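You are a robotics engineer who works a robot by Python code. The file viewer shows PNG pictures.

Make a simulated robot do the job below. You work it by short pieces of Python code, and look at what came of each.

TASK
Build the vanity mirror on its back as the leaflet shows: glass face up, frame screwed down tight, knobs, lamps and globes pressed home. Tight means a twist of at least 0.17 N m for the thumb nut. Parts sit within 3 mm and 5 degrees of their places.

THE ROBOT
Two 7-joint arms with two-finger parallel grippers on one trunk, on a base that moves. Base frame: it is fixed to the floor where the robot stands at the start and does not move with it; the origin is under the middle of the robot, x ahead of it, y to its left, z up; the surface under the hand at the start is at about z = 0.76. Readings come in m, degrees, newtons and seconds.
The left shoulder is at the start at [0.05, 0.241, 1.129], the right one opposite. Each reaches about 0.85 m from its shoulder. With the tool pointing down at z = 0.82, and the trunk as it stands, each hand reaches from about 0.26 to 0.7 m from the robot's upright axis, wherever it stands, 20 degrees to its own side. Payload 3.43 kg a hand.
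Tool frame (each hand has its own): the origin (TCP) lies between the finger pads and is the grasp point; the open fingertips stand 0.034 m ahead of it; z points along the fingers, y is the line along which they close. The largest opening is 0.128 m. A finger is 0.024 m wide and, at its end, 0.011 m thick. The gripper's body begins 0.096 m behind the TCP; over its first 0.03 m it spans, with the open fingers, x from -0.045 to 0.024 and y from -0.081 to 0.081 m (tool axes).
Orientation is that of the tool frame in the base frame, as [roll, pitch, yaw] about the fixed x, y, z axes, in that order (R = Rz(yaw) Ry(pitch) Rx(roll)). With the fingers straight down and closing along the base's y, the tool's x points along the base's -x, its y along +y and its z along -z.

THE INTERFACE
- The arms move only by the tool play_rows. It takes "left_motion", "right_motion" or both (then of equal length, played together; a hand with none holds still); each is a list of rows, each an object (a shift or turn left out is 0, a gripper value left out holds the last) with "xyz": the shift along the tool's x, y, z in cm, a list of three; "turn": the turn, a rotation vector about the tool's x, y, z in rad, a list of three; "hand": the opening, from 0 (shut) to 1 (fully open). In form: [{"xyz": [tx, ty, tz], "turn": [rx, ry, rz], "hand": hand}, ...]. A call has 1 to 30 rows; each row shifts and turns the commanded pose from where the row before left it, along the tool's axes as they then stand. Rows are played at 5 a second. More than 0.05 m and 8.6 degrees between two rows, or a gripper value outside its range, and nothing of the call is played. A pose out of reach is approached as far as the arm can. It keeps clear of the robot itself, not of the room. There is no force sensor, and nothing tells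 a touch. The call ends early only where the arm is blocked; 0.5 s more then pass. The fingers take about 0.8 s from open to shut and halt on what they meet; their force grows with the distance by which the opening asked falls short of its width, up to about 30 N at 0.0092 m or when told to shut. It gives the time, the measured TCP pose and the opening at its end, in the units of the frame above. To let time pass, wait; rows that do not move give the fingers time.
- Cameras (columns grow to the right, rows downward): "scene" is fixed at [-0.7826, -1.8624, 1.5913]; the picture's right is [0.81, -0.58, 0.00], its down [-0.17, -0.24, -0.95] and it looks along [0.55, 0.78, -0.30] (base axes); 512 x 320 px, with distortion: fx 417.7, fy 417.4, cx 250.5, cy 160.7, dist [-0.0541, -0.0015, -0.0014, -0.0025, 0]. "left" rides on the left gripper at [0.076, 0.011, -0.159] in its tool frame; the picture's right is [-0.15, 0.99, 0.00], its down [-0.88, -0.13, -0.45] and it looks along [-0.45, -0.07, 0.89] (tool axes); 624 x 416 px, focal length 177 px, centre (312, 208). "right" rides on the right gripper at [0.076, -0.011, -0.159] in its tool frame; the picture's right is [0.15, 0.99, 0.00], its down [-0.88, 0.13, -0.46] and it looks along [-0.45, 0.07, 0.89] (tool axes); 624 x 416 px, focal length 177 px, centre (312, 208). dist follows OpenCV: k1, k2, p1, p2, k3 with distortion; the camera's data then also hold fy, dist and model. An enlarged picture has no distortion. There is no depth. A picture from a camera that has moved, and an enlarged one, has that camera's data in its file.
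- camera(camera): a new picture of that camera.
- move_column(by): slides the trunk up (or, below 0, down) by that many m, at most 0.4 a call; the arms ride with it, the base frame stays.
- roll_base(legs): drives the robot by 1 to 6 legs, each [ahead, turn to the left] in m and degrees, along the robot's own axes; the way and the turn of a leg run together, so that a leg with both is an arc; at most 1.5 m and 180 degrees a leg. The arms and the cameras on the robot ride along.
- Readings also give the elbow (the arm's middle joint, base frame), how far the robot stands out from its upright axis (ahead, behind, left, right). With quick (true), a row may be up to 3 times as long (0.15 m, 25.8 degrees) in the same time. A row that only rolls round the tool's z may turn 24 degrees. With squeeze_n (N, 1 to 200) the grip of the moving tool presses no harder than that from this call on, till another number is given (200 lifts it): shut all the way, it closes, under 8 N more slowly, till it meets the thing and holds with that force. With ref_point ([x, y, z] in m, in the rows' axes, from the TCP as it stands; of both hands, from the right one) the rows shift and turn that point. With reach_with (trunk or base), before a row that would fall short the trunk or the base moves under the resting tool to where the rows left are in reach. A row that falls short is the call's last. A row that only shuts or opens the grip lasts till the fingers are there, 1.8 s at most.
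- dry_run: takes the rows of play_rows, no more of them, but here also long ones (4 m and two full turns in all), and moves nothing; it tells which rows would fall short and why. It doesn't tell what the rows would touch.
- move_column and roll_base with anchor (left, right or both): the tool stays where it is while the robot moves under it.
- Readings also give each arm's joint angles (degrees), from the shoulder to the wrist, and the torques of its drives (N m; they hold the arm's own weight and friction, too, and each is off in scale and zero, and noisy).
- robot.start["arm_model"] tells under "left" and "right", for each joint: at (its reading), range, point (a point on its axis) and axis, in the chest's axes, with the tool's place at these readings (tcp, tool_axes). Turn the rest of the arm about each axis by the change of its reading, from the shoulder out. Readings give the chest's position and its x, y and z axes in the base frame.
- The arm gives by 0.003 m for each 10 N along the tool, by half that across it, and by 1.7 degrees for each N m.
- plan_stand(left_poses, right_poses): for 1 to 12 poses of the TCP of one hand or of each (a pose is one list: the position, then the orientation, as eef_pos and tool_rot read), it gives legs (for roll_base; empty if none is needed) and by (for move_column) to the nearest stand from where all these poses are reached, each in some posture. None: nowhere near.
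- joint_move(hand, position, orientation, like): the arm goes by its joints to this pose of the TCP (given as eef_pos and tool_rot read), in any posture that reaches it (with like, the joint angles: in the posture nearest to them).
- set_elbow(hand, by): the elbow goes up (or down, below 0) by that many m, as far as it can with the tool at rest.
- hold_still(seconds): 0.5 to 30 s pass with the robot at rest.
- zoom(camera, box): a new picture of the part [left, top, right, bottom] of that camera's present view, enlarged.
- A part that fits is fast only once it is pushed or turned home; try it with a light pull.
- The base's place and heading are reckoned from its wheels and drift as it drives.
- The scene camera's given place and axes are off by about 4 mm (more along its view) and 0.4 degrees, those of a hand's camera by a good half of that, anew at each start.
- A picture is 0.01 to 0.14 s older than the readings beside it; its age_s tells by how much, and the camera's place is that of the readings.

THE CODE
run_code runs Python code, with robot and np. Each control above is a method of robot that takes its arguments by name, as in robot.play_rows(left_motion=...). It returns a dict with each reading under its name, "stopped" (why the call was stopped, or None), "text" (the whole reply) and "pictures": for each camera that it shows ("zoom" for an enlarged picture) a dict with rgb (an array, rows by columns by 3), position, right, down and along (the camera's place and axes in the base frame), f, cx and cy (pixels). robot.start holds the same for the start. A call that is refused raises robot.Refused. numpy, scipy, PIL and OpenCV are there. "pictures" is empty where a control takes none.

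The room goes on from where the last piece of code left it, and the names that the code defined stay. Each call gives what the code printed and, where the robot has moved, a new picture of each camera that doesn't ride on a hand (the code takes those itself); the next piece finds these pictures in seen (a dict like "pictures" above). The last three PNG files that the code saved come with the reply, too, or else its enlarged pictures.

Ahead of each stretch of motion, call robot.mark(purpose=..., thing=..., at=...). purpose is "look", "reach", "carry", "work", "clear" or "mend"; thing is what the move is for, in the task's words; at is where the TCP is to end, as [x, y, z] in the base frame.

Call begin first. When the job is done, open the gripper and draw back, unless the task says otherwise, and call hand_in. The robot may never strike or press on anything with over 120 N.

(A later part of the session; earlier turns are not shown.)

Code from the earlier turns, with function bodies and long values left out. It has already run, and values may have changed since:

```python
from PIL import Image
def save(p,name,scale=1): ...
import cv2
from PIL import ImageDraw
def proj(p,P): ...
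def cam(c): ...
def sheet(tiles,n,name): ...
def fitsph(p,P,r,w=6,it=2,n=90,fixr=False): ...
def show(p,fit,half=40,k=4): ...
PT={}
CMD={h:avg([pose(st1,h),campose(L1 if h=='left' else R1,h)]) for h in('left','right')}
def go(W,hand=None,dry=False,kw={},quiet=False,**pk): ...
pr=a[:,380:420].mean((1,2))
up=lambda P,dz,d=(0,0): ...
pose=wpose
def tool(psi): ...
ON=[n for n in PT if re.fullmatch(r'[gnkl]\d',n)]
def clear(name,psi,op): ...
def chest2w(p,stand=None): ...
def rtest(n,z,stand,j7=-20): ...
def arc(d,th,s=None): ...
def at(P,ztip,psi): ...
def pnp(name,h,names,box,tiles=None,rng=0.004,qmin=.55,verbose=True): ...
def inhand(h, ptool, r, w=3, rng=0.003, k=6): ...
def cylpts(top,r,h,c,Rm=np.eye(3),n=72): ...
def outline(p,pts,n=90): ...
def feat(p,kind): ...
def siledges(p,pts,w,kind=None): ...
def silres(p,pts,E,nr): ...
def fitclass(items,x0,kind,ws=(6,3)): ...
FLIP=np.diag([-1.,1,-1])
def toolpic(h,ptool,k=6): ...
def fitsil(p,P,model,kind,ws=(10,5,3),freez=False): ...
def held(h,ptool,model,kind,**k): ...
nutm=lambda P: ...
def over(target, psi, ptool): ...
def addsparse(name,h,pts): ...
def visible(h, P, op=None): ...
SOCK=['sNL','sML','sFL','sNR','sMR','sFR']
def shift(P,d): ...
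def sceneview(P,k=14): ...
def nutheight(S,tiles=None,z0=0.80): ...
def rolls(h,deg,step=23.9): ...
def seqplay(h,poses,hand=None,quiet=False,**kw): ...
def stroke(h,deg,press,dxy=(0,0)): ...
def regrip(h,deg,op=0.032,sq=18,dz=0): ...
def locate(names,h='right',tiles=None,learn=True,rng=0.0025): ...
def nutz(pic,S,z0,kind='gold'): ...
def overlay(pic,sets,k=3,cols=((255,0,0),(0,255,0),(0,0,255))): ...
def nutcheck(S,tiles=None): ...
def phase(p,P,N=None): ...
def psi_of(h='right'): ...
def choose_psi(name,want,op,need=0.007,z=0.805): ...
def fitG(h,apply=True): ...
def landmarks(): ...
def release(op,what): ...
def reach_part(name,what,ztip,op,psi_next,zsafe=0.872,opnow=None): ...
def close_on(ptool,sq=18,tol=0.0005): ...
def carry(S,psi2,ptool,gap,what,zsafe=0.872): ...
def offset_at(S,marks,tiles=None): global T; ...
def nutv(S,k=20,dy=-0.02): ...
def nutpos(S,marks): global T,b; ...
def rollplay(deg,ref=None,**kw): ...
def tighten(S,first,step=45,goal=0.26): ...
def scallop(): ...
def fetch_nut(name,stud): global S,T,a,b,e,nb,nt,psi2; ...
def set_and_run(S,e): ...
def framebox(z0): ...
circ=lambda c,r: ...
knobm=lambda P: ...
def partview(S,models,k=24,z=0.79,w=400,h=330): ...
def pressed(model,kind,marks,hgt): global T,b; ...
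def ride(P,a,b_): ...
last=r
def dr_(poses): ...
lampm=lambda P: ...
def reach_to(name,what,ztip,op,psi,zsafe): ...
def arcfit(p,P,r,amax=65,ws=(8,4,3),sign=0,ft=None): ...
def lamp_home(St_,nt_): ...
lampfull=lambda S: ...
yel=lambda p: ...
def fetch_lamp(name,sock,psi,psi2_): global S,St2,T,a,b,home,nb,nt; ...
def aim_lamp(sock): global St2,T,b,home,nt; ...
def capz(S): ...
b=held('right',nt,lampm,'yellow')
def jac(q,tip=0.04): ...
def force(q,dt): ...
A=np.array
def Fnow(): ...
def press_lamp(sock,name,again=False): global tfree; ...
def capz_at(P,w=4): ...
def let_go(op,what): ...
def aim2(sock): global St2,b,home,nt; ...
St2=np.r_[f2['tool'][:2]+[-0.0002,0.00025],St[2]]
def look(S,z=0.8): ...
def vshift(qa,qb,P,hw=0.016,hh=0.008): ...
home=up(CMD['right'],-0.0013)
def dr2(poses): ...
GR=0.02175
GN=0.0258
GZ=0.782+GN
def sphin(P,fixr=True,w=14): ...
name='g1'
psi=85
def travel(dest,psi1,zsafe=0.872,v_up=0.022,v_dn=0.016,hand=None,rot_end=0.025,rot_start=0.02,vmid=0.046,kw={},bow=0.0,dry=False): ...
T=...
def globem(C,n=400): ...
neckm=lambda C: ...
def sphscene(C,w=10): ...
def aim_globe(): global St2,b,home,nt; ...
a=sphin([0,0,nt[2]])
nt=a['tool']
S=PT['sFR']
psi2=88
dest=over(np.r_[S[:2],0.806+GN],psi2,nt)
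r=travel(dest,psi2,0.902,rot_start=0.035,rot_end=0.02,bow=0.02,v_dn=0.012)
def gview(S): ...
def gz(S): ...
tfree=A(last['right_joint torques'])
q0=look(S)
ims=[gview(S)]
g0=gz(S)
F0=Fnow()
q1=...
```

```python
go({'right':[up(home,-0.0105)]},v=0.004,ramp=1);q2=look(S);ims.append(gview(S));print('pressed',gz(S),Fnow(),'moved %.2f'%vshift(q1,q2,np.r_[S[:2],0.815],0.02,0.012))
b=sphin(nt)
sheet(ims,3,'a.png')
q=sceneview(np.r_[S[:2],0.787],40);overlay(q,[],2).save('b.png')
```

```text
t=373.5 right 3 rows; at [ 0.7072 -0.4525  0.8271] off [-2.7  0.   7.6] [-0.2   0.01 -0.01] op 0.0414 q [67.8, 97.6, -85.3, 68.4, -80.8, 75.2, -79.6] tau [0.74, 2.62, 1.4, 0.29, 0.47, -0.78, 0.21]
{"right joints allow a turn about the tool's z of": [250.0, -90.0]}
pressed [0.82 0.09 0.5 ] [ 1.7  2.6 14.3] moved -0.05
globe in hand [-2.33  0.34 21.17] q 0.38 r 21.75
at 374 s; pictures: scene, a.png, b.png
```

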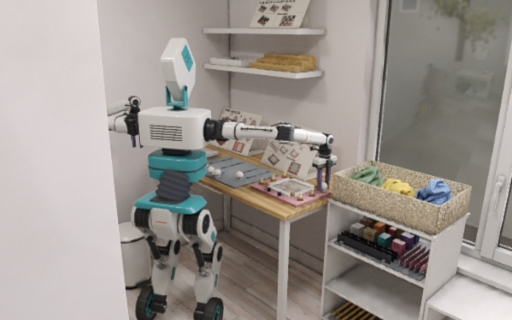

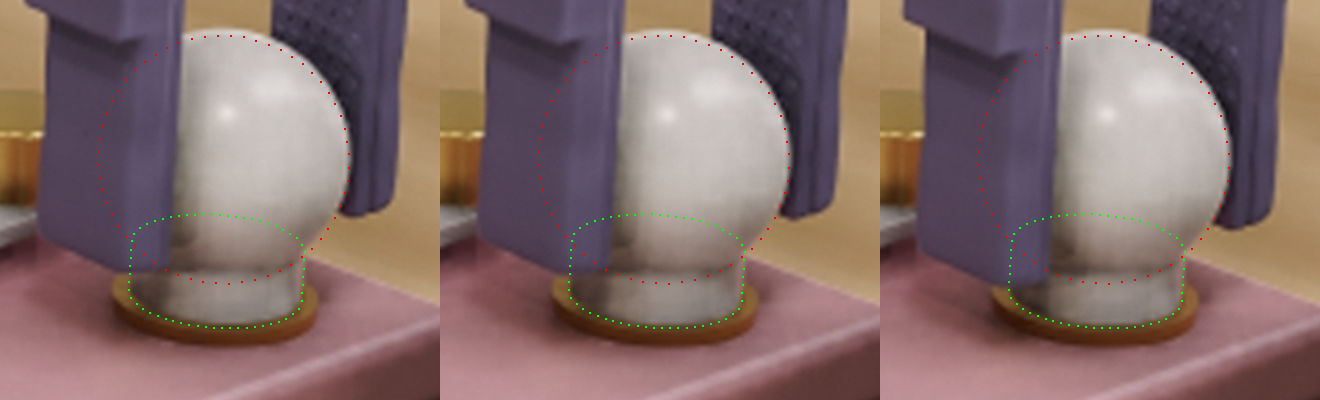

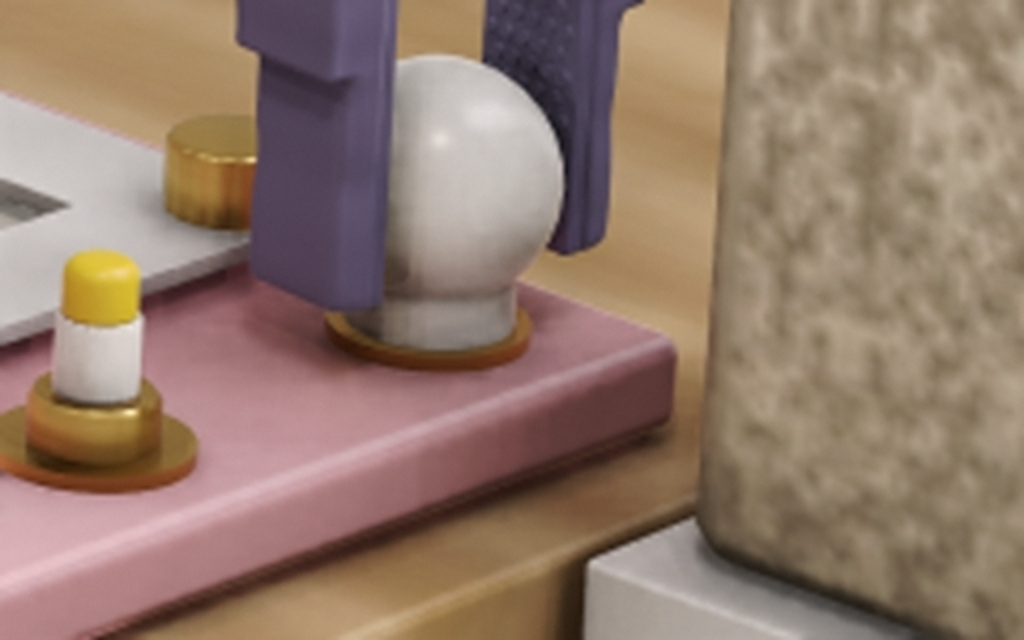

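```python
print('finger slip %.2f'%vshift(q1,q2,np.r_[S[:2],0.797]+CMD['right'][1]@[0,-0.028,0],0.010,0.008))
home=up(home,-0.0021)
go({'right':[up(home,0.0016)]},v=0.004,ramp=1);q3=look(S);ims=[ims[-1],gview(S)];print('pulled',gz(S),Fnow(),'moved %.2f'%vshift(q2,q3,np.r_[S[:2],0.815],0.012,0.012))
sheet(ims,2,'a.png')
```

```text
finger slip -1.88
t=374.4 right 4 rows; at [ 0.7073 -0.4525  0.827 ] off [-2.6  0.  -2.5] [-0.1   0.   -0.11] op 0.041 q [67.8, 97.9, -85.0, 68.8, -81.0, 75.5, -79.2] tau [4.86, 9.37, 4.51, -1.64, -0.23, -0.68, -0.1]
{"right joints allow a turn about the tool's z of": [250.0, -90.0]}
pulled [0.86 0.12 0.52] [-1.4  2.5 -2.8] moved -0.10
at 374 s; pictures: scene, a.png
```

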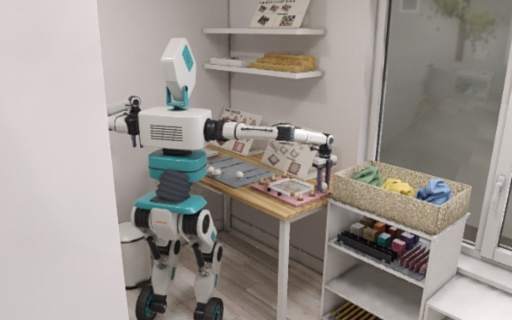

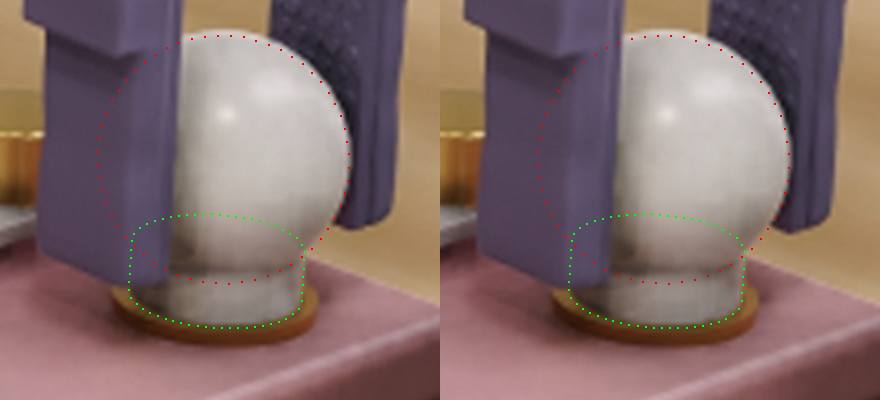

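```python
def profile(S,rr,n=6):
    acc=[]
    for i in range(n):
        q=sceneview(np.r_[S[:2],0.783],24);d=(np.r_[S[:2],0]-q['position']*[1,1,0]);d/=np.linalg.norm(d);e_=np.array([d[1],-d[0],0])
        zs=np.arange(0.775,0.792,0.0001);th=np.radians(np.linspace(-25,25,15))
        P=np.array([[np.r_[S[:2],z]+rr*(-np.cos(t)*d+np.sin(t)*e_) for z in zs] for t in th]);uv=proj(q,P.reshape(-1,3)).reshape(len(th),-1,2).astype(np.float32)
        acc.append(np.stack([cv2.remap(q['rgb'][...,c].astype(np.float32),uv[...,0],uv[...,1],cv2.INTER_CUBIC) for c in range(3)],-1).mean(0))
    el=np.degrees(np.arctan2(q['position'][2]-0.783,np.linalg.norm(S[:2]-q['position'][:2])))
    return zs,np.mean(acc,0),el
im=Image.new('RGB',(1400,900),'white');dr=ImageDraw.Draw(im)
for k,(nm,SS,rr) in enumerate((('globe FR r18.3',PT['sFR'],0.0183),('bare MR r18.3',PT['sMR'],0.0183),('globe FR r15',PT['sFR'],0.015),('g2 on mat r15 (+14)',PT['g2'],0.015))):
    if k<3: zs,pr,el=profile(SS,rr,3)
    else: continue
    y0=k*300+280;dr.text((10,y0-270),'%s el %.1f'%(nm,el),fill=(0,0,0))
    for z in np.arange(775,792): x=50+(z-775)*78;dr.line([x,y0-260,x,y0],fill=(220,220,220));dr.text((x-8,y0+2),str(z),fill=(0,0,0))
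    for c,col in enumerate(((255,0,0),(0,160,0),(0,0,255))): dr.line([(50+(z*1000-775)*78,y0-v*1.2) for z,v in zip(zs,pr[:,c])],fill=col)
im.save('a.png')
print('g2 on the mat',np.round(np.array(sphscene(PT['g2'],8)[:3])*[1000,1000,1],2))
q=sceneview(PT['g2'],24);overlay(q,[globem(PT['g2']),neckm(PT['g2'])],2).save('b.png')
```

```text
g2 on the mat [-0.07  0.25  0.63]
at 374 s; pictures: a.png, b.png
```

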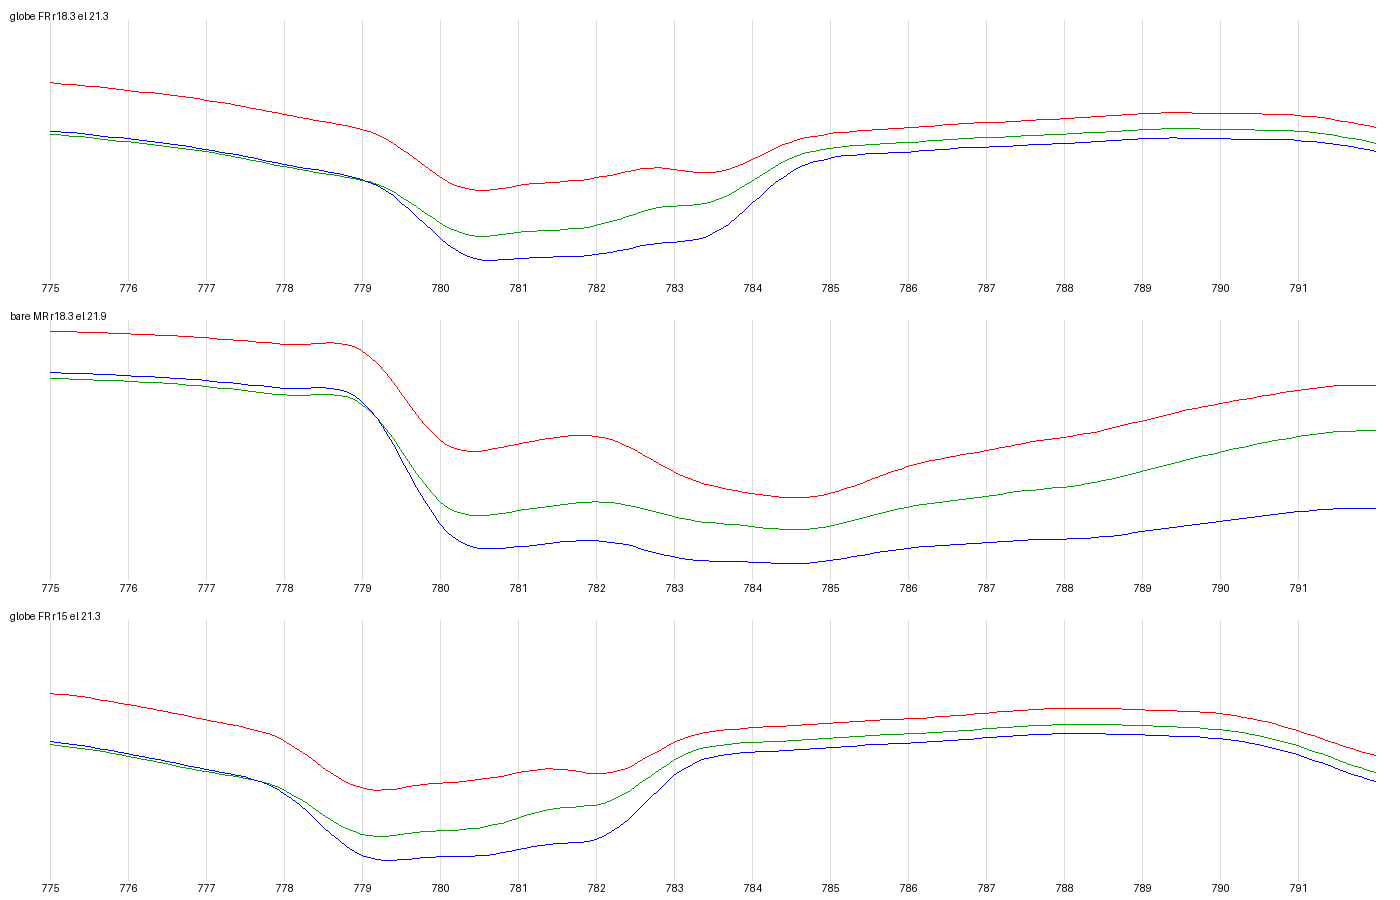

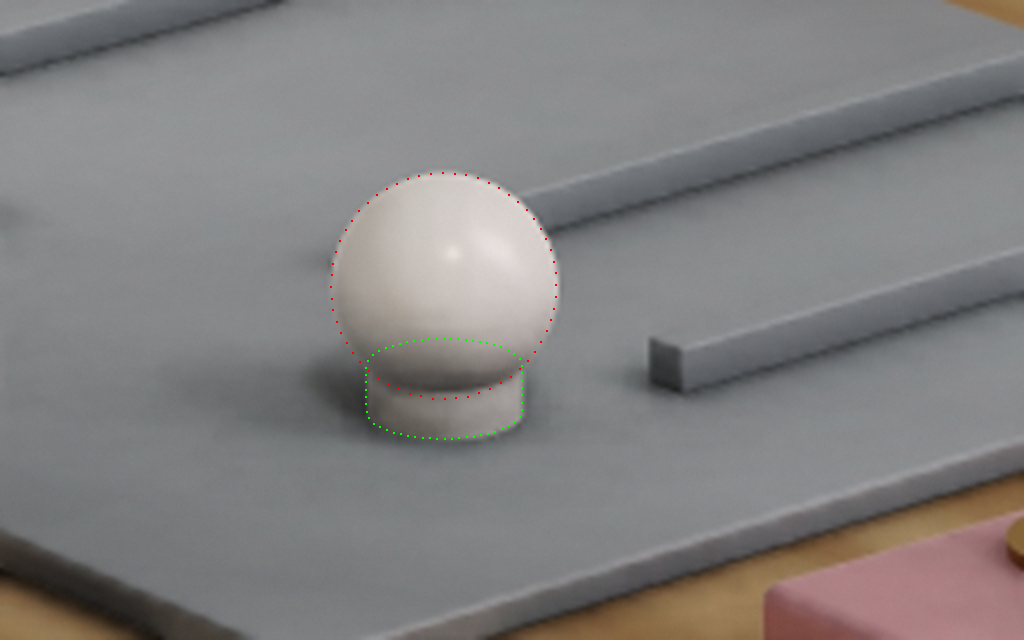

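```python
go({'right':[up(home,0.0024)]},v=0.002,ramp=1);q4=look(S);print('pulled',gz(S),Fnow(),'moved %.2f'%vshift(q3,q4,np.r_[S[:2],0.815],0.012,0.012),'fingers %.2f'%vshift(q3,q4,np.r_[S[:2],0.797]+CMD['right'][1]@[0,-0.028,0],0.010,0.008))
sheet([gview(S)],1,'a.png')
```

```text
t=374.8 right 1 rows; at [ 0.7073 -0.4525  0.827 ] off [-2.6  0.  -3.3] [-0.1   0.   -0.11] op 0.041 q [67.8, 98.0, -84.9, 69.0, -81.0, 75.5, -79.1] tau [5.34, 10.5, 4.78, -0.86, -0.03, -0.3, -0.01]
{"right joints allow a turn about the tool's z of": [250.0, -90.0]}
pulled [0.87 0.12 0.52] [-0.9  0.9 -5.6] moved -0.01 fingers 0.02
at 375 s; pictures: scene, a.png
```

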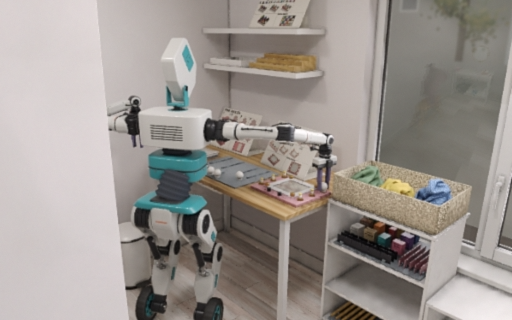

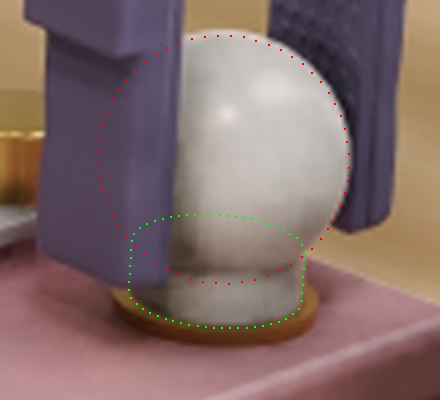

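```python
GLOB={'sFR':'g1'};GN2=GN
def fetch_globe(name,sock,psi,psi2_,bow1=0.0,bow2=0.0,ztip=0.782,rel=True):
    global S,T,nt,a
    if rel: let_go(0.057,'globe');print('last globe after release',gz(S))
    dest=at(PT[name],ztip,psi);print('clearance %.1f'%(clear(name,psi,0.057)*1000))
    robot.mark(purpose='reach',thing='globe',at=[float(v) for v in dest[0]])
    if not travel(dest,psi,0.886,rot_start=0.03,rot_end=0.04,bow=bow1): return False
    print('placed globes',{s_:gz(PT[s_]).tolist() for s_ in GLOB})
    T=locate(landmarks());nt=T[1].T@(PT[name]-T[0]);a=sphin(nt,False)
    if np.abs(a['tool'][:2]).max()>0.0035 or a['q']<0.5: print('check');return False
    close_on(a['tool'],200,tol=0.001);ON.remove(name)
    a=sphin([a['tool'][0],0,nt[2]]);nt=a['tool'];S=PT[sock]
    return carry_globe(psi2_,bow2)
def carry_globe(psi2_,bow2):
    dest=over(np.r_[S[:2],0.806+GN],psi2_,nt);robot.mark(purpose='carry',thing='globe',at=[float(v) for v in over(np.r_[S[:2],GZ],psi2_,nt)[0]])
    if not travel(dest,psi2_,0.904,rot_start=0.035,rot_end=0.02,bow=bow2,v_dn=0.012): return False
    return aim_globe()
def press_globe(sock,name):
    global tfree,home,q1,q2
    home=up(home,0.0005);tfree=A(last['right_joint torques']);robot.mark(purpose='work',thing='globe',at=[float(v) for v in home[0]])
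    go({'right':[up(home,0.016),up(home,0.011),up(home,-0.0058)]},v=[0.005,0.005,0.004],blend=0.0003,ramp=1);q1=look(S);ims=[gview(S)];g0=gz(S);F0=Fnow();print('pressed',g0,F0)
    if g0[0]>1.8 or F0[2]>22: sheet(ims,1,'b.png');return False
    go({'right':[up(home,0.0017)]},v=0.0035,ramp=1);q2=look(S);mv=vshift(q1,q2,np.r_[S[:2],0.815],0.012,0.012);print('pulled',gz(S),Fnow(),'moved %.2f'%mv);sheet(ims+[gview(S)],2,'b.png')
    if mv>0.4: return False
    GLOB[sock]=name;return True
ok=fetch_globe('g2','sMR',88,88,0.0,0.03);print(ok)
if ok: print(press_globe('sMR','g2'))
```

```text
t=375.7 right 2 rows; at [ 0.7072 -0.4525  0.8271] off [-2.7  0.  -0.2] [-0.1   0.   -0.11] op 0.0572 q [67.7, 97.7, -85.0, 68.4, -80.9, 75.4, -79.5] tau [3.38, 7.74, 3.58, -0.78, 0.11, 0.01, -0.03]
{"right joints allow a turn about the tool's z of": [250.0, -90.0]}
last globe after release [0.89 0.04 0.56]
clearance 80.5
t=379.7 right 18 rows; at [ 0.4851 -0.008   0.8156] off [-3.1  0.6 -0.4] [-0.2   0.11 -0.11] op 0.0572 q [72.0, 58.0, -85.5, 124.7, -103.7, 86.7, 17.6] tau [10.39, 3.49, 3.86, 2.51, 0.0, -0.08, -0.06]
{"right joints allow a turn about the tool's z of": [150.0, -190.0]}
placed globes {'sFR': [0.89, 0.01, 0.78]}
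R66 corr [ 0.  -0.4 -1.   0.7  0.5  0. ] {'g2': 0.1, 'g3': 0.1} true - cmd [-0.6  0.7  0. ] [-0.09  0.03 -0.09]
globe in hand [-0.61  0.55 22.19] q 0.91 r 21.89
t=380.9 right grip 0.041 off [-3.   0.4 -0.6] [-0.2   0.11 -0.11] tau [10.59, 2.16, 3.54, 2.42, 0.08, 0.03, -0.03] 
globe in hand [-0.87  0.22 22.19] q 0.54 r 21.75
t=384.9 right 18 rows; at [ 0.6186 -0.4542  0.8525] off [-2.4  0.8 -1.5] [-0.2   0.11 -0.11] op 0.041 q [78.7, 115.4, -91.7, 92.7, -85.8, 78.2, -72.4] tau [0.11, 3.57, 4.25, 0.5, 0.02, -0.09, -0.01]
{"right joints allow a turn about the tool's z of": [240.0, -100.0]}
globe in hand [-0.95  0.17 22.19] q 0.44 r 21.75
scene: globe high by -0.93, right by -1.21, q 0.58
flange in tool [-0.87  0.22 70.76] [-1.32  1.1 ] 0.98
correction [-0.57  1.14]
True
t=386.8 right 8 rows; at [ 0.6196 -0.4558  0.8299] off [-2.5 -0.1  4. ] [-0.4   0.11 -0.31] op 0.041 q [77.9, 114.1, -95.3, 91.4, -85.5, 73.8, -72.5] tau [-0.87, -0.11, 2.41, 0.95, 0.55, -0.89, -0.03]
{"right joints allow a turn about the tool's z of": [240.0, -100.0]}
pressed [0.6  0.13 0.4 ] [ 2.8  2.3 10.5]
t=387.8 right 4 rows; at [ 0.6196 -0.4559  0.8299] off [-2.5 -0.2 -3.5] [-0.29  0.21 -0.31] op 0.041 q [77.7, 114.3, -95.0, 91.8, -85.4, 73.9, -72.5] tau [0.94, 5.4, 5.58, 0.42, 0.19, 0.04, -0.11]
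{"right joints allow a turn about the tool's z of": [240.0, -100.0]}
pulled [0.59 0.17 0.42] [ 0.2 -0.8 -5.7] moved -0.02
True
at 388 s; pictures: scene, a.png, b.png
```

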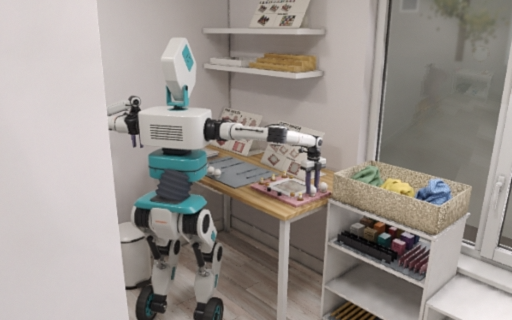

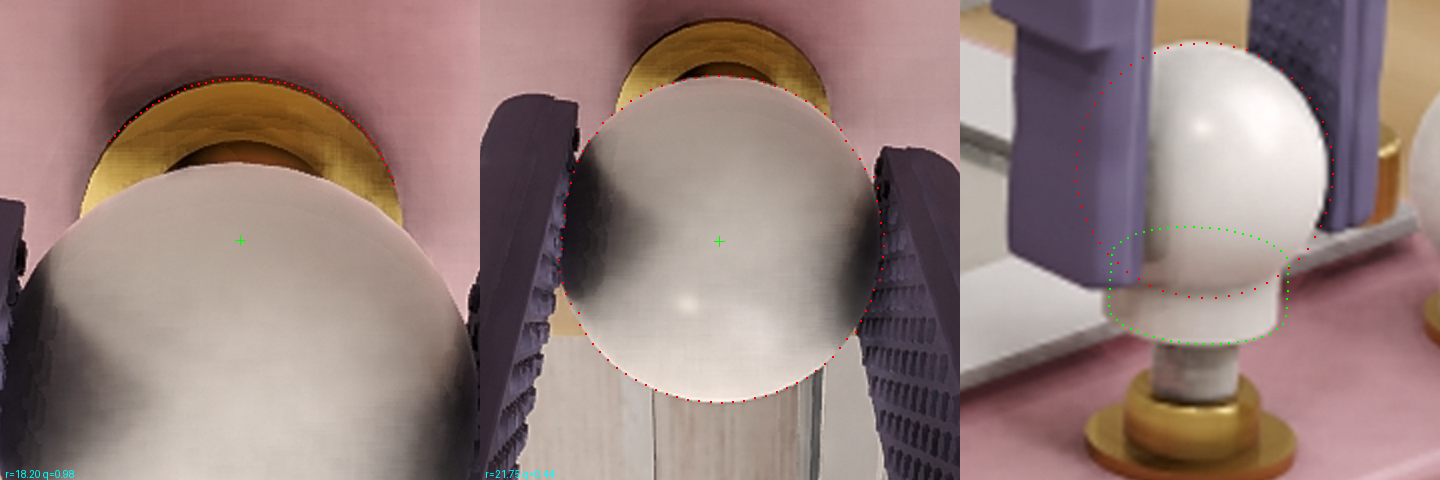

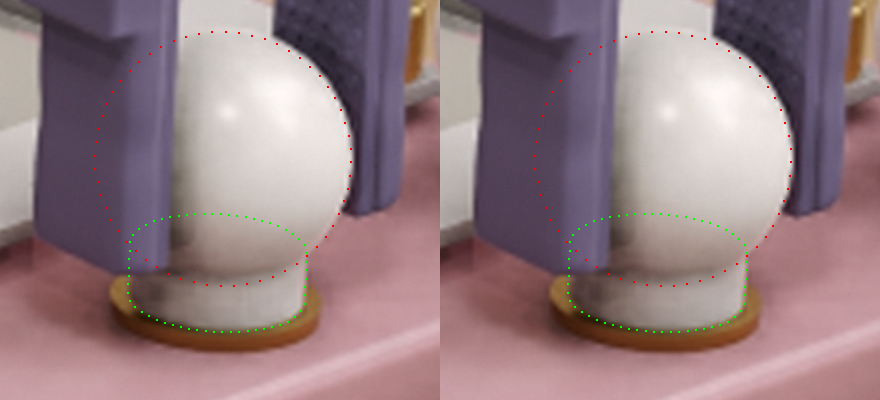

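```python
def press_globe(sock,name):
    global tfree,home,q1,q2
    tfree=A(last['right_joint torques']);robot.mark(purpose='work',thing='globe',at=[float(v) for v in home[0]])
    go({'right':[up(home,0.0165),up(home,0.0115),up(home,-0.0058)]},v=[0.005,0.005,0.004],blend=0.0003,ramp=1);q1=look(S);ims=[gview(S)];g0=gz(S);F0=Fnow();print('pressed',g0,F0)
    if g0[0]>1.8 or F0[2]>22: sheet(ims,1,'b.png');return False
    go({'right':[up(home,0.0017)]},v=0.0035,ramp=1);q2=look(S);mv=vshift(q1,q2,np.r_[S[:2],0.815],0.012,0.012);print('pulled',gz(S),Fnow(),'moved %.2f'%mv);sheet(ims+[gview(S)],2,'b.png')
    if mv>0.4: return False
    GLOB[sock]=name;return True
home=up(home,-0.0005)
ok=fetch_globe('g3','sNR',88,88,0.035,0.075);print(ok)
if ok: print(press_globe('sNR','g3'))
```

```text
t=388.7 right 2 rows; at [ 0.6195 -0.4552  0.8294] off [-2.6  0.5 -1.2] [-0.3   0.11 -0.31] op 0.0573 q [77.6, 114.2, -95.2, 91.6, -85.3, 73.6, -72.6] tau [0.64, 4.89, 3.9, 0.04, 0.13, -0.03, -0.07]
{"right joints allow a turn about the tool's z of": [240.0, -100.0]}
last globe after release [0.6  0.14 0.48]
clearance 32.3
t=393.3 right 21 rows; at [0.408  0.1027 0.8148] off [-1.   0.5 -1.2] [-0.3   0.11 -0.31] op 0.0573 q [75.8, 31.9, -89.6, 116.6, -103.7, 89.1, 35.8] tau [12.36, 0.38, 3.76, 2.44, -0.02, -0.18, -0.01]
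{"right joints allow a turn about the tool's z of": [140.0, -210.0]}
placed globes {'sFR': [0.89, 0.01, 0.76], 'sMR': [0.66, 0.12, 0.74]}
R67 corr [-0.1 -0.5 -0.2  1.4 -0.4 -0.4] {'g3': 0.1, 'g4': 0.1} true - cmd [ 1.1 -0.  -0.7] [-0.1   0.02 -0.09]
globe in hand [ 0.07 -1.11 21.41] q 0.96 r 21.92
t=394.6 right 2 rows; at [0.4066 0.1028 0.8144] off [-1.3  0.4 -1.6] [-0.3   0.11 -0.31] op 0.0418 q [75.8, 31.6, -89.7, 116.6, -103.8, 89.1, 36.0] tau [12.79, 0.05, 3.71, 2.14, 0.1, -0.01, 0.01]
{"right joints allow a turn about the tool's z of": [140.0, -210.0]}
globe in hand [-0.96  0.15 21.41] q 0.69 r 21.75
t=399.3 right 21 rows; at [ 0.5317 -0.4579  0.8525] off [-2.7  0.4 -0.7] [-0.3   0.11 -0.31] op 0.0418 q [82.6, 131.1, -96.0, 109.8, -89.5, 77.7, -70.6] tau [-2.98, 2.16, 4.41, 0.55, 0.15, 0.13, -0.03]
{"right joints allow a turn about the tool's z of": [240.0, -100.0]}
globe in hand [-1.06  0.06 21.41] q 0.66 r 21.75
scene: globe high by -0.79, right by -1.81, q 0.60
flange in tool [-0.96  0.15 70.12] [-2.21  1.28] 1.0
correction [-1.35  1.42]
True
t=401.1 right 8 rows; at [ 0.5327 -0.458   0.8294] off [-3.   1.8  4.9] [-0.29  0.21 -0.31] op 0.0418 q [83.9, 129.8, -100.5, 108.2, -91.0, 74.7, -70.8] tau [-4.03, -0.53, 1.38, 0.18, -0.44, -1.15, -0.04]
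{"right joints allow a turn about the tool's z of": [240.0, -100.0]}
pressed [0.5  0.18 0.54] [-0.4  5.1 16.7]
t=402.1 right 4 rows; at [ 0.5327 -0.458   0.8295] off [-3.   1.8 -2.5] [-0.3   0.11 -0.31] op 0.0418 q [83.6, 130.1, -100.1, 108.7, -91.0, 74.7, -70.7] tau [-3.15, 2.74, 4.51, 0.89, -0.06, -0.02, 0.02]
{"right joints allow a turn about the tool's z of": [240.0, -100.0]}
pulled [0.52 0.22 0.58] [-0.5  0.7  0.4] moved 0.04
True
at 402 s; pictures: scene, a.png, b.png
```

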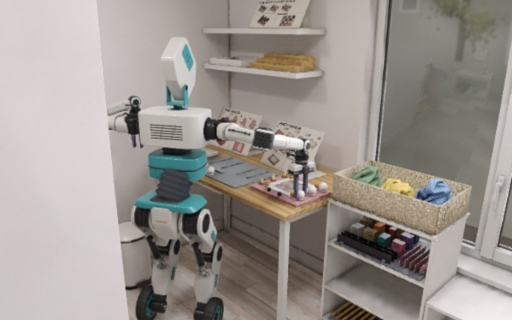

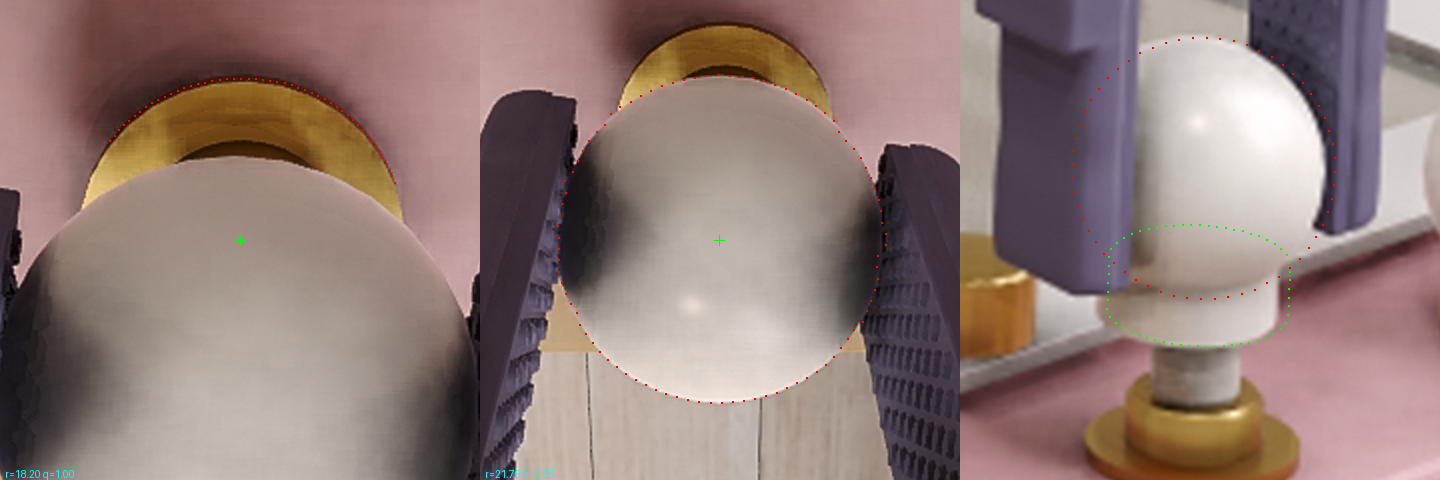

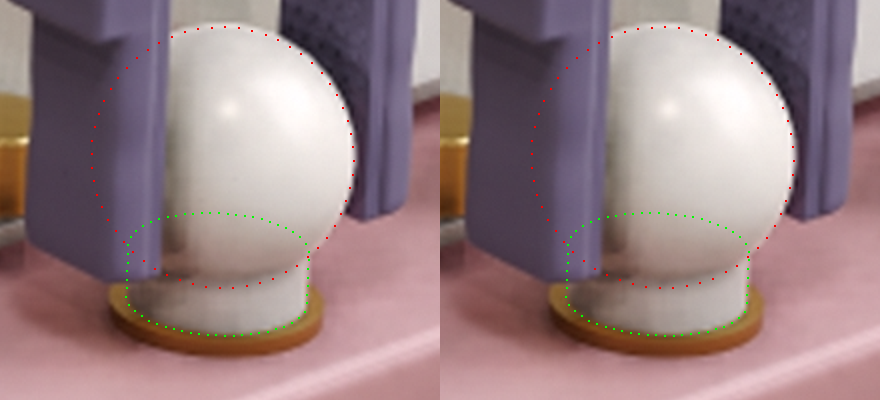

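```python
def more_pull():
    go({'right':[up(home,0.0026)]},v=0.002,ramp=1);q3=look(S);mv=vshift(q1,q3,np.r_[S[:2],0.815],0.012,0.012);print('pulled more',gz(S),Fnow(),'moved %.2f'%mv);return mv<0.4
if more_pull():
    ok=fetch_globe('g4','sFL',88,88,0.075,0.0);print(ok)
    if ok:
        ok=press_globe('sFL','g4');print(ok)
```

```text
t=402.5 right 1 rows; at [ 0.5327 -0.458   0.8295] off [-3.   1.8 -3.4] [-0.1   0.1  -0.21] op 0.0418 q [83.6, 130.1, -100.1, 108.7, -91.0, 74.7, -70.7] tau [-2.71, 3.11, 5.48, 0.22, 0.0, 0.18, -0.07]
{"right joints allow a turn about the tool's z of": [240.0, -100.0]}
pulled more [0.55 0.17 0.54] [-0.7 -0.  -3.8] moved 0.02
t=403.4 right 2 rows; at [ 0.5328 -0.4597  0.8291] off [-2.9  0.1 -0.6] [-0.19  0.21 -0.11] op 0.057 q [83.5, 130.0, -100.3, 108.5, -91.0, 74.4, -70.8] tau [-2.69, 1.64, 4.2, 1.14, 0.07, 0.01, -0.03]
{"right joints allow a turn about the tool's z of": [240.0, -100.0]}
last globe after release [0.55 0.15 0.57]
clearance 64.4
t=408.3 right 22 rows; at [0.4026 0.1669 0.815 ] off [-1.9  1.  -1. ] [-0.19  0.21 -0.11] op 0.057 q [78.2, 20.7, -90.6, 103.5, -101.6, 88.0, 34.0] tau [13.72, -0.24, 4.32, 2.31, -0.03, -0.09, 0.02]
{"right joints allow a turn about the tool's z of": [150.0, -200.0]}
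placed globes {'sFR': [0.89, 0.01, 0.73], 'sMR': [0.63, 0.13, 0.74], 'sNR': [0.52, 0.12, 0.83]}
R68 corr [ 0.  -0.4 -0.3  1.  -0.3 -0.9] {'g4': 0.1, 'g5': 0.1} true - cmd [ 0.4  0.3 -1.2] [-0.08  0.04 -0.09]
globe in hand [-0.24 -0.46 20.93] q 0.98 r 21.91
t=409.4 right grip 0.0419 off [-2.2  0.8 -1.2] [-0.09  0.2  -0.11] tau [14.36, -0.56, 4.28, 1.83, 0.1, 0.05, -0.04] 
globe in hand [-0.36  0.13 20.93] q 0.68 r 21.75
t=413.1 right 17 rows; at [ 0.6922 -0.161   0.8505] off [-4.2 -0.1 -2.2] [-0.19  0.21 -0.11] op 0.0419 q [75.0, 76.0, -79.8, 92.5, -93.7, 86.0, -32.8] tau [9.9, 4.8, 4.3, 1.39, 0.07, -0.05, 0.03]
{"right joints allow a turn about the tool's z of": [200.0, -140.0]}
globe in hand [-0.16  0.01 20.93] q 0.71 r 21.75
scene: globe high by -1.17, right by -0.69, q 0.54
flange in tool [-0.36  0.13 69.26] [0.02 0.74] 1.0
correction [-0.02  0.93]
True
t=414.9 right 8 rows; at [ 0.6945 -0.1608  0.8285] off [-2.9  0.2  4.1] [-0.19  0.41 -0.21] op 0.0419 q [72.5, 75.1, -80.7, 91.0, -94.5, 82.8, -33.3] tau [6.16, 0.23, 2.66, 0.71, 0.11, -1.69, 0.01]
{"right joints allow a turn about the tool's z of": [200.0, -140.0]}
pressed [ 1.06 -0.33  0.56] [ 5.2  3.2 13.1]
t=415.9 right 4 rows; at [ 0.6945 -0.1608  0.8285] off [-2.9  0.2 -3.4] [-0.19  0.41 -0.21] op 0.0419 q [72.6, 75.3, -80.6, 91.3, -94.5, 83.0, -33.1] tau [11.56, 3.77, 5.12, 1.74, 0.12, -0.52, -0.1]
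{"right joints allow a turn about the tool's z of": [200.0, -140.0]}
pulled [ 1.08 -0.29  0.52] [ 1.6  0.7 -1.6] moved 0.01
True
at 416 s; pictures: scene, a.png, b.png
```

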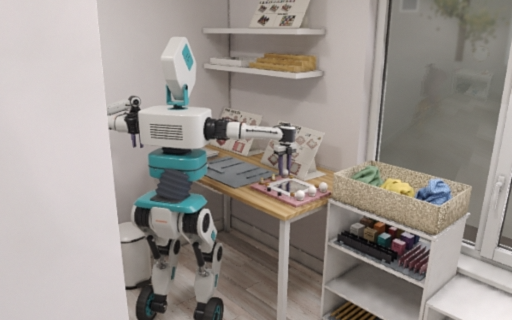

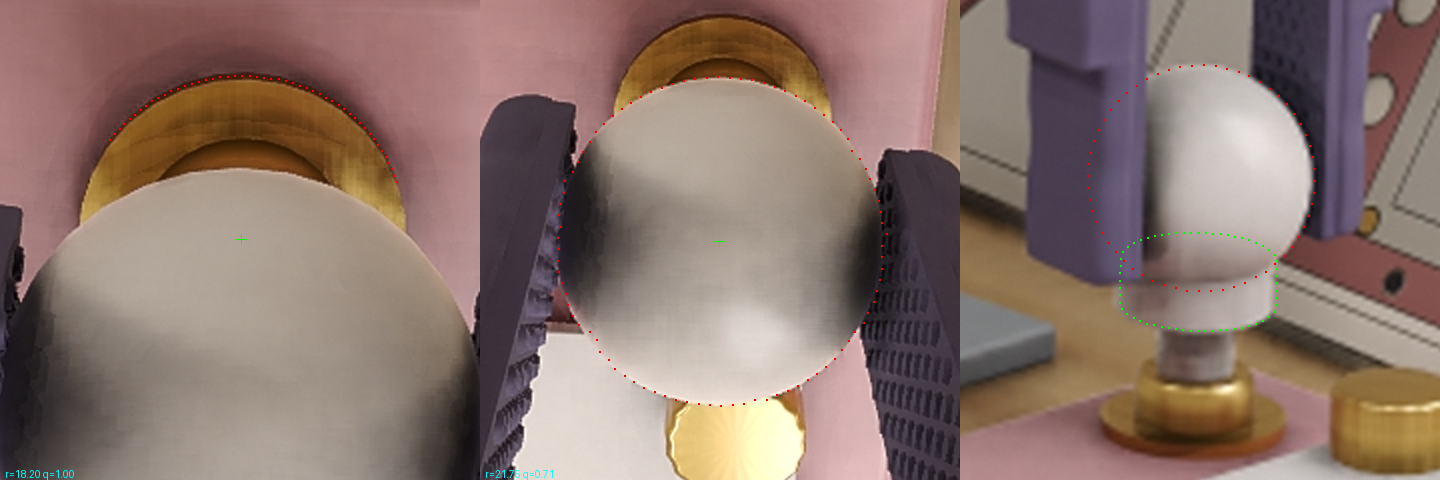

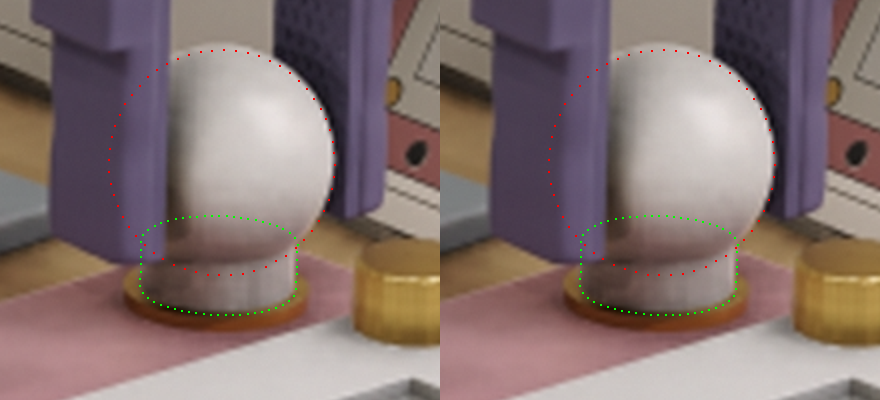

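```python
def press_globe(sock,name):
    global tfree,home,q1,q2
    tfree=A(last['right_joint torques']);robot.mark(purpose='work',thing='globe',at=[float(v) for v in home[0]])
    go({'right':[up(home,0.0165),up(home,0.0115),up(home,-0.0058)]},v=[0.005,0.005,0.004],blend=0.0003,ramp=1);q1=look(S);ims=[gview(S)];g0=gz(S);F0=Fnow();print('pressed',g0,F0)
    if g0[0]>1.8 or F0[2]>22: sheet(ims,1,'b.png');return False
    go({'right':[up(home,0.0025)]},v=0.0035,ramp=1);q2=look(S);mv=vshift(q1,q2,np.r_[S[:2],0.815],0.012,0.012);print('pulled',gz(S),Fnow(),'moved %.2f'%mv);sheet(ims+[gview(S)],2,'b.png')
    if mv>0.4: return False
    GLOB[sock]=name;return True
if more_pull():
    ok=fetch_globe('g5','sML',88,88,0.0,0.0);print(ok)
    if ok:
        ok=press_globe('sML','g5');print(ok)
```

```text
t=416.3 right 1 rows; at [ 0.6946 -0.1608  0.8285] off [-2.8  0.2 -4.3] [-0.19  0.31 -0.11] op 0.0419 q [72.6, 75.3, -80.5, 91.3, -94.5, 83.1, -33.1] tau [13.11, 4.53, 5.21, 1.81, 0.0, -0.62, 0.0]
{"right joints allow a turn about the tool's z of": [200.0, -140.0]}
pulled more [ 1.08 -0.29  0.53] [ 1.6  1.3 -3.2] moved 0.02
t=417.2 right 2 rows; at [ 0.6938 -0.1607  0.8283] off [-3.6  0.3 -1.3] [ 0.2  -0.01 -0.11] op 0.0569 q [72.3, 75.5, -80.5, 91.5, -94.5, 82.3, -33.1] tau [9.35, 5.49, 4.21, 1.72, 0.03, -0.14, 0.0]
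{"right joints allow a turn about the tool's z of": [200.0, -140.0]}
last globe after release [ 1.03 -0.25  0.57]
clearance 60.4
t=421.4 right 19 rows; at [0.4139 0.2613 0.8134] off [-2.2  0.4 -2.6] [-0.   -0.1  -0.21] op 0.0569 q [79.0, 5.1, -89.5, 78.0, -100.7, 87.2, 24.1] tau [15.28, -0.54, 4.2, 2.02, -0.04, 0.01, -0.05]
{"right joints allow a turn about the tool's z of": [150.0, -190.0]}
placed globes {'sFR': [0.89, 0.01, 0.74], 'sMR': [0.66, 0.12, 0.77], 'sNR': [0.52, 0.12, 0.77], 'sFL': [0.99, -0.29, 0.72]}
R69 corr [-0.1 -0.5 -1.1  1.2 -0.4 -0.8] {'g5': 0.2, 'g6': 0.2} true - cmd [ 0.6  0.2 -1.5] [ 0.02 -0.04 -0.13]
globe in hand [-0.2  -0.65 20.67] q 0.94 r 21.91
t=422.1 right grip 0.0406 off [-2.   0.3 -2.6] [ 0.2  -0.01 -0.11] tau [16.1, -0.98, 3.86, 2.48, 0.08, 0.03, -0.01] 
globe in hand [-0.25  0.1  20.67] q 0.54 r 21.75
t=426.0 right 18 rows; at [ 0.6076 -0.1633  0.8512] off [-2.1  1.1 -1.3] [-0.09  0.2  -0.11] op 0.0405 q [74.1, 85.7, -81.4, 114.1, -93.9, 84.1, -20.5] tau [7.42, 4.11, 3.98, 1.21, 0.04, -0.05, -0.02]
{"right joints allow a turn about the tool's z of": [190.0, -150.0]}
globe in hand [ 0.03  0.07 20.67] q 0.57 r 21.75
scene: globe high by -0.26, right by -0.97, q 0.56
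flange in tool [-0.25  0.1  69.91] [-1.25  0.31] 1.0
correction [-1.48  0.43]
True
t=427.8 right 8 rows; at [ 0.6074 -0.1643  0.8284] off [-2.6  1.6  5.2] [ 0.1  -0.1  -0.11] op 0.0405 q [71.4, 85.3, -82.8, 113.4, -95.9, 80.1, -20.6] tau [1.84, 2.43, 0.98, 0.19, 0.06, -0.37, -0.06]
{"right joints allow a turn about the tool's z of": [190.0, -150.0]}
pressed [ 0.94 -0.22  0.51] [ 1.1  0.5 14.1]
t=428.7 right 4 rows; at [ 0.6075 -0.1643  0.8284] off [-2.5  1.6 -3.1] [ 0.1  -0.   -0.11] op 0.0405 q [71.4, 85.5, -82.6, 113.7, -95.8, 80.3, -20.5] tau [7.23, 7.22, 4.21, 1.87, 0.22, 0.97, -0.01]
{"right joints allow a turn about the tool's z of": [190.0, -150.0]}
pulled [ 0.97 -0.2   0.51] [-3.4 -2.  -5. ] moved 0.02
True
at 429 s; pictures: scene, a.png, b.png
```

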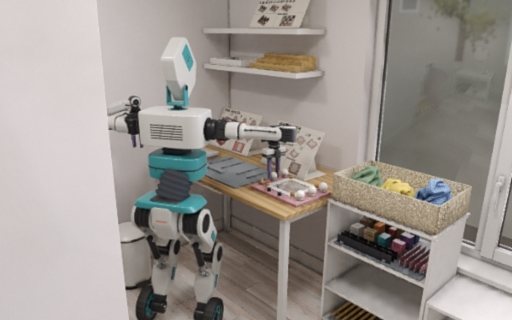

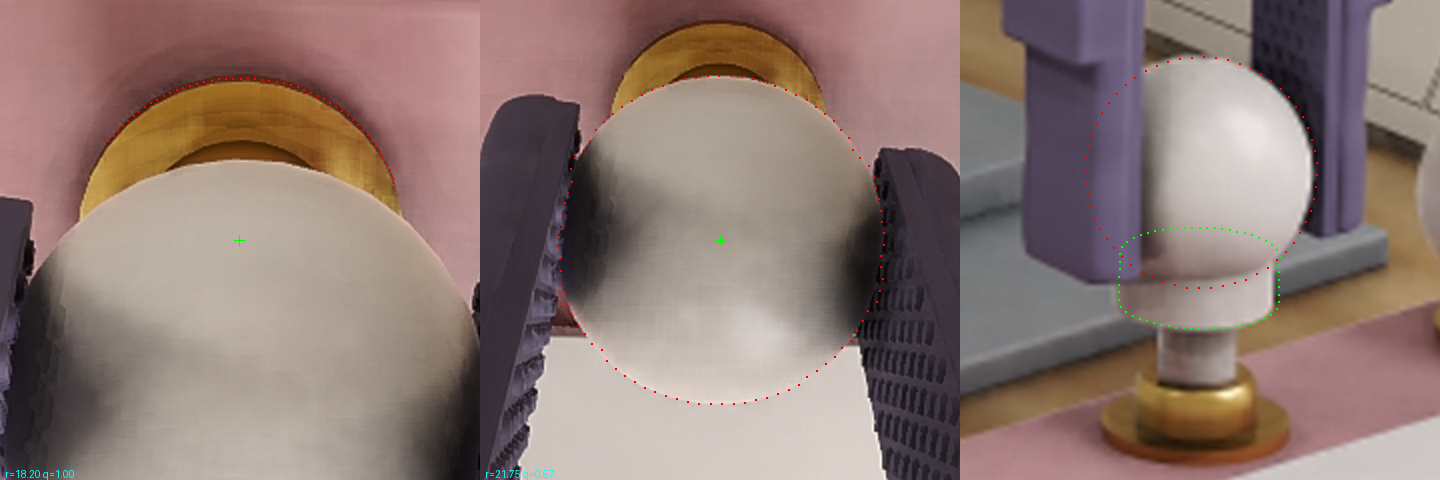

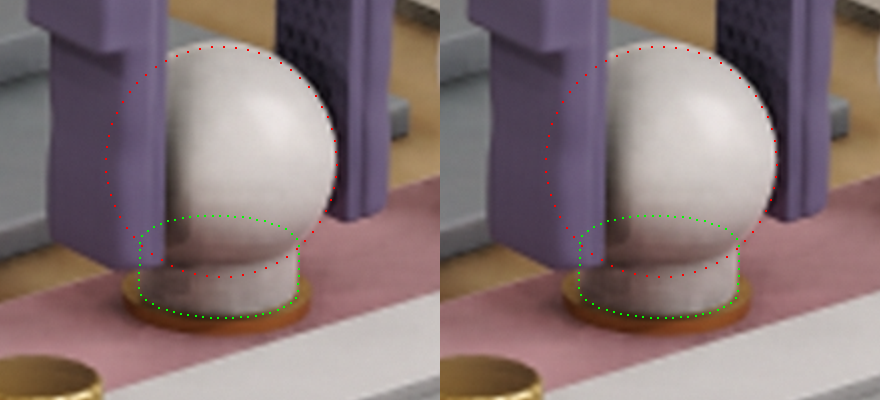

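```python
for psi in(88,110,125,140,160):
    for zt in(0.782,0.786):
        print(psi,zt,end=' ');travel(at(PT['g6'],zt,psi),psi,0.886,rot_start=0.03,rot_end=0.04,dry=True)
print(last['chest position'],last['trunk travel left (down, up)'])
```

```text
88 0.782 20 rows: right hand would fall short: row 20 (row 20: the arm would meet the robot's body; short by 0.005 m and 0.0 degrees; the last pose is in reach with the trunk moved by -0.05 m; with reach_with the robot looks for a place from which the rows are in reach)
88 0.786 20 rows: right hand would fall short: row 20 (row 20: the arm would meet the robot's body; short by 0.004 m and 0.0 degrees; the last pose is in reach with the trunk moved by -0.05 m; with reach_with the robot looks for a place from which the rows are in reach)
110 0.782 20 rows: right hand would fall short: row 19, 20 (row 19: the arm would meet the robot's body; short by 0.006 m and 0.0 degrees; the last pose is in reach with the trunk moved by -0.05 m; with reach_with the robot looks for a place from which the rows are in reach)
110 0.786 20 rows: right hand would fall short: row 19, 20 (row 19: the arm would meet the robot's body; short by 0.005 m and 0.0 degrees; the last pose is in reach with the trunk moved by -0.05 m; with reach_with the robot looks for a place from which the rows are in reach)
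125 0.782 20 rows: right hand would fall short: row 19, 20 (row 19: the arm would meet the robot's body; short by 0.006 m and 0.0 degrees; the last pose is in reach with the trunk moved by -0.05 m; with reach_with the robot looks for a place from which the rows are in reach)
125 0.786 20 rows: right hand would fall short: row 20 (row 20: the arm would meet the robot's body; short by 0.005 m and 0.0 degrees; the last pose is in reach with the trunk moved by -0.05 m; with reach_with the robot looks for a place from which the rows are in reach)
140 0.782 20 rows: right hand would fall short: row 19, 20 (row 19: the arm would meet the robot's body; short by 0.007 m and 0.0 degrees; the last pose is in reach with the trunk moved by -0.05 m; with reach_with the robot looks for a place from which the rows are in reach)
140 0.786 20 rows: right hand would fall short: row 19, 20 (row 19: the arm would meet the robot's body; short by 0.004 m and 0.0 degrees; the last pose is in reach with the trunk moved by -0.05 m; with reach_with the robot looks for a place from which the rows are in reach)
160 0.782 20 rows: right hand would fall short: row 19, 20 (row 19: the arm would meet the robot's body; short by 0.011 m and 0.0 degrees; the last pose is in reach with the trunk moved by -0.05 m; with reach_with the robot looks for a place from which the rows are in reach)
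160 0.786 20 rows: right hand would fall short: row 20 (row 20: the arm would meet the robot's body; short by 0.005 m and 0.0 degrees; the last pose is in reach with the trunk moved by -0.05 m; with reach_with the robot looks for a place from which the rows are in reach)
[0.064, -0.0398, 1.1292] [-0.3, 0.101]
at 429 s; pictures: scene
```

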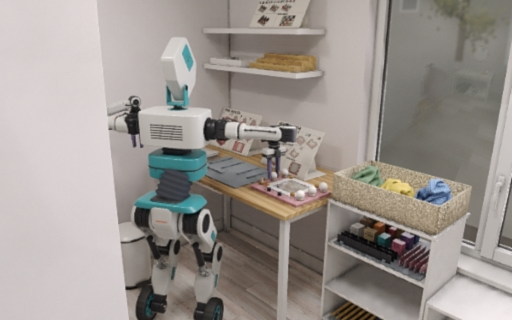

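```python
let_go(0.057,'globe');print('after release',gz(S))
name='g6';psi=88;dest=at(PT[name],0.782,psi);robot.mark(purpose='reach',thing='globe',at=[float(v) for v in dest[0]])
c0=CMD['right'];top=(np.r_[dest[0][:2],0.908],tool(psi))
r=go({'right':[up(c0,0.03),(np.r_[c0[0][:2],0.89],tool(psi)),top]},v=[0.022,0.03,0.046],blend=[0,0.025],ramp=1.5)
if r:
    T0=locate(['g6'],learn=False);rd0=pose(last,'right');ch0=A(last['chest position'])
    r=robot.move_column(by=-0.045);last=r;print(r['stopped'],r['time'],'chest moved',A(r['chest position'])-ch0,'tool moved',pose(r,'right')[0]-rd0[0],r['robot x, y, heading'],r['right_joint angles'])
    CMD['right']=up(CMD['right'],-0.045);CMD['left']=up(CMD['left'],-0.045)
    T=locate(['g6'],learn=False);nt=T[1].T@(PT[name]-T[0]);a=sphin(nt,False);save(cam('right'),'a.png',2)
```

```text
t=429.4 right 2 rows; at [ 0.6071 -0.167   0.8268] off [-2.8 -1.1 -1.6] [ 0.1  -0.   -0.31] op 0.0567 q [71.1, 85.6, -82.8, 113.5, -96.0, 79.9, -20.7] tau [7.16, 4.53, 4.31, 0.9, 0.09, -0.1, -0.15]
{"right joints allow a turn about the tool's z of": [190.0, -150.0]}
after release [ 0.96 -0.23  0.54]
t=433.4 right 17 rows; at [0.3967 0.3587 0.9082] off [-3.4  1.6  0.2] [-0.01 -0.2  -0.11] op 0.0567 q [88.9, -16.9, -84.1, 44.0, -95.2, 93.5, 11.6] tau [16.17, 0.45, 3.0, 1.55, 0.01, -0.15, 0.08]
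{"right joints allow a turn about the tool's z of": [160.0, -180.0]}
R70 corr [-0.2 -0.6  0.2  1.  -0.3  0.1] {'g6': 0.1} true - cmd [0.  0.1 0.1] [-0.02 -0.07 -0.04]
None 434.6 chest moved [-0.0012 -0.0001 -0.0425] tool moved [ 0.0027 -0.0001 -0.0444] [0.0623, -0.0392, 36.5] [88.7, -17.0, -83.6, 43.9, -95.8, 93.7, 11.5]
R71 corr [-0.3 -0.3  0.1  0.5 -0.5  0.2] {'g6': 0.0} true - cmd [0.2 0.1 0.4] [-0.01 -0.05 -0.03]
globe in hand [-0.02 -0.3  69.59] q 1.00 r 21.88
at 435 s; pictures: scene, a.png
```

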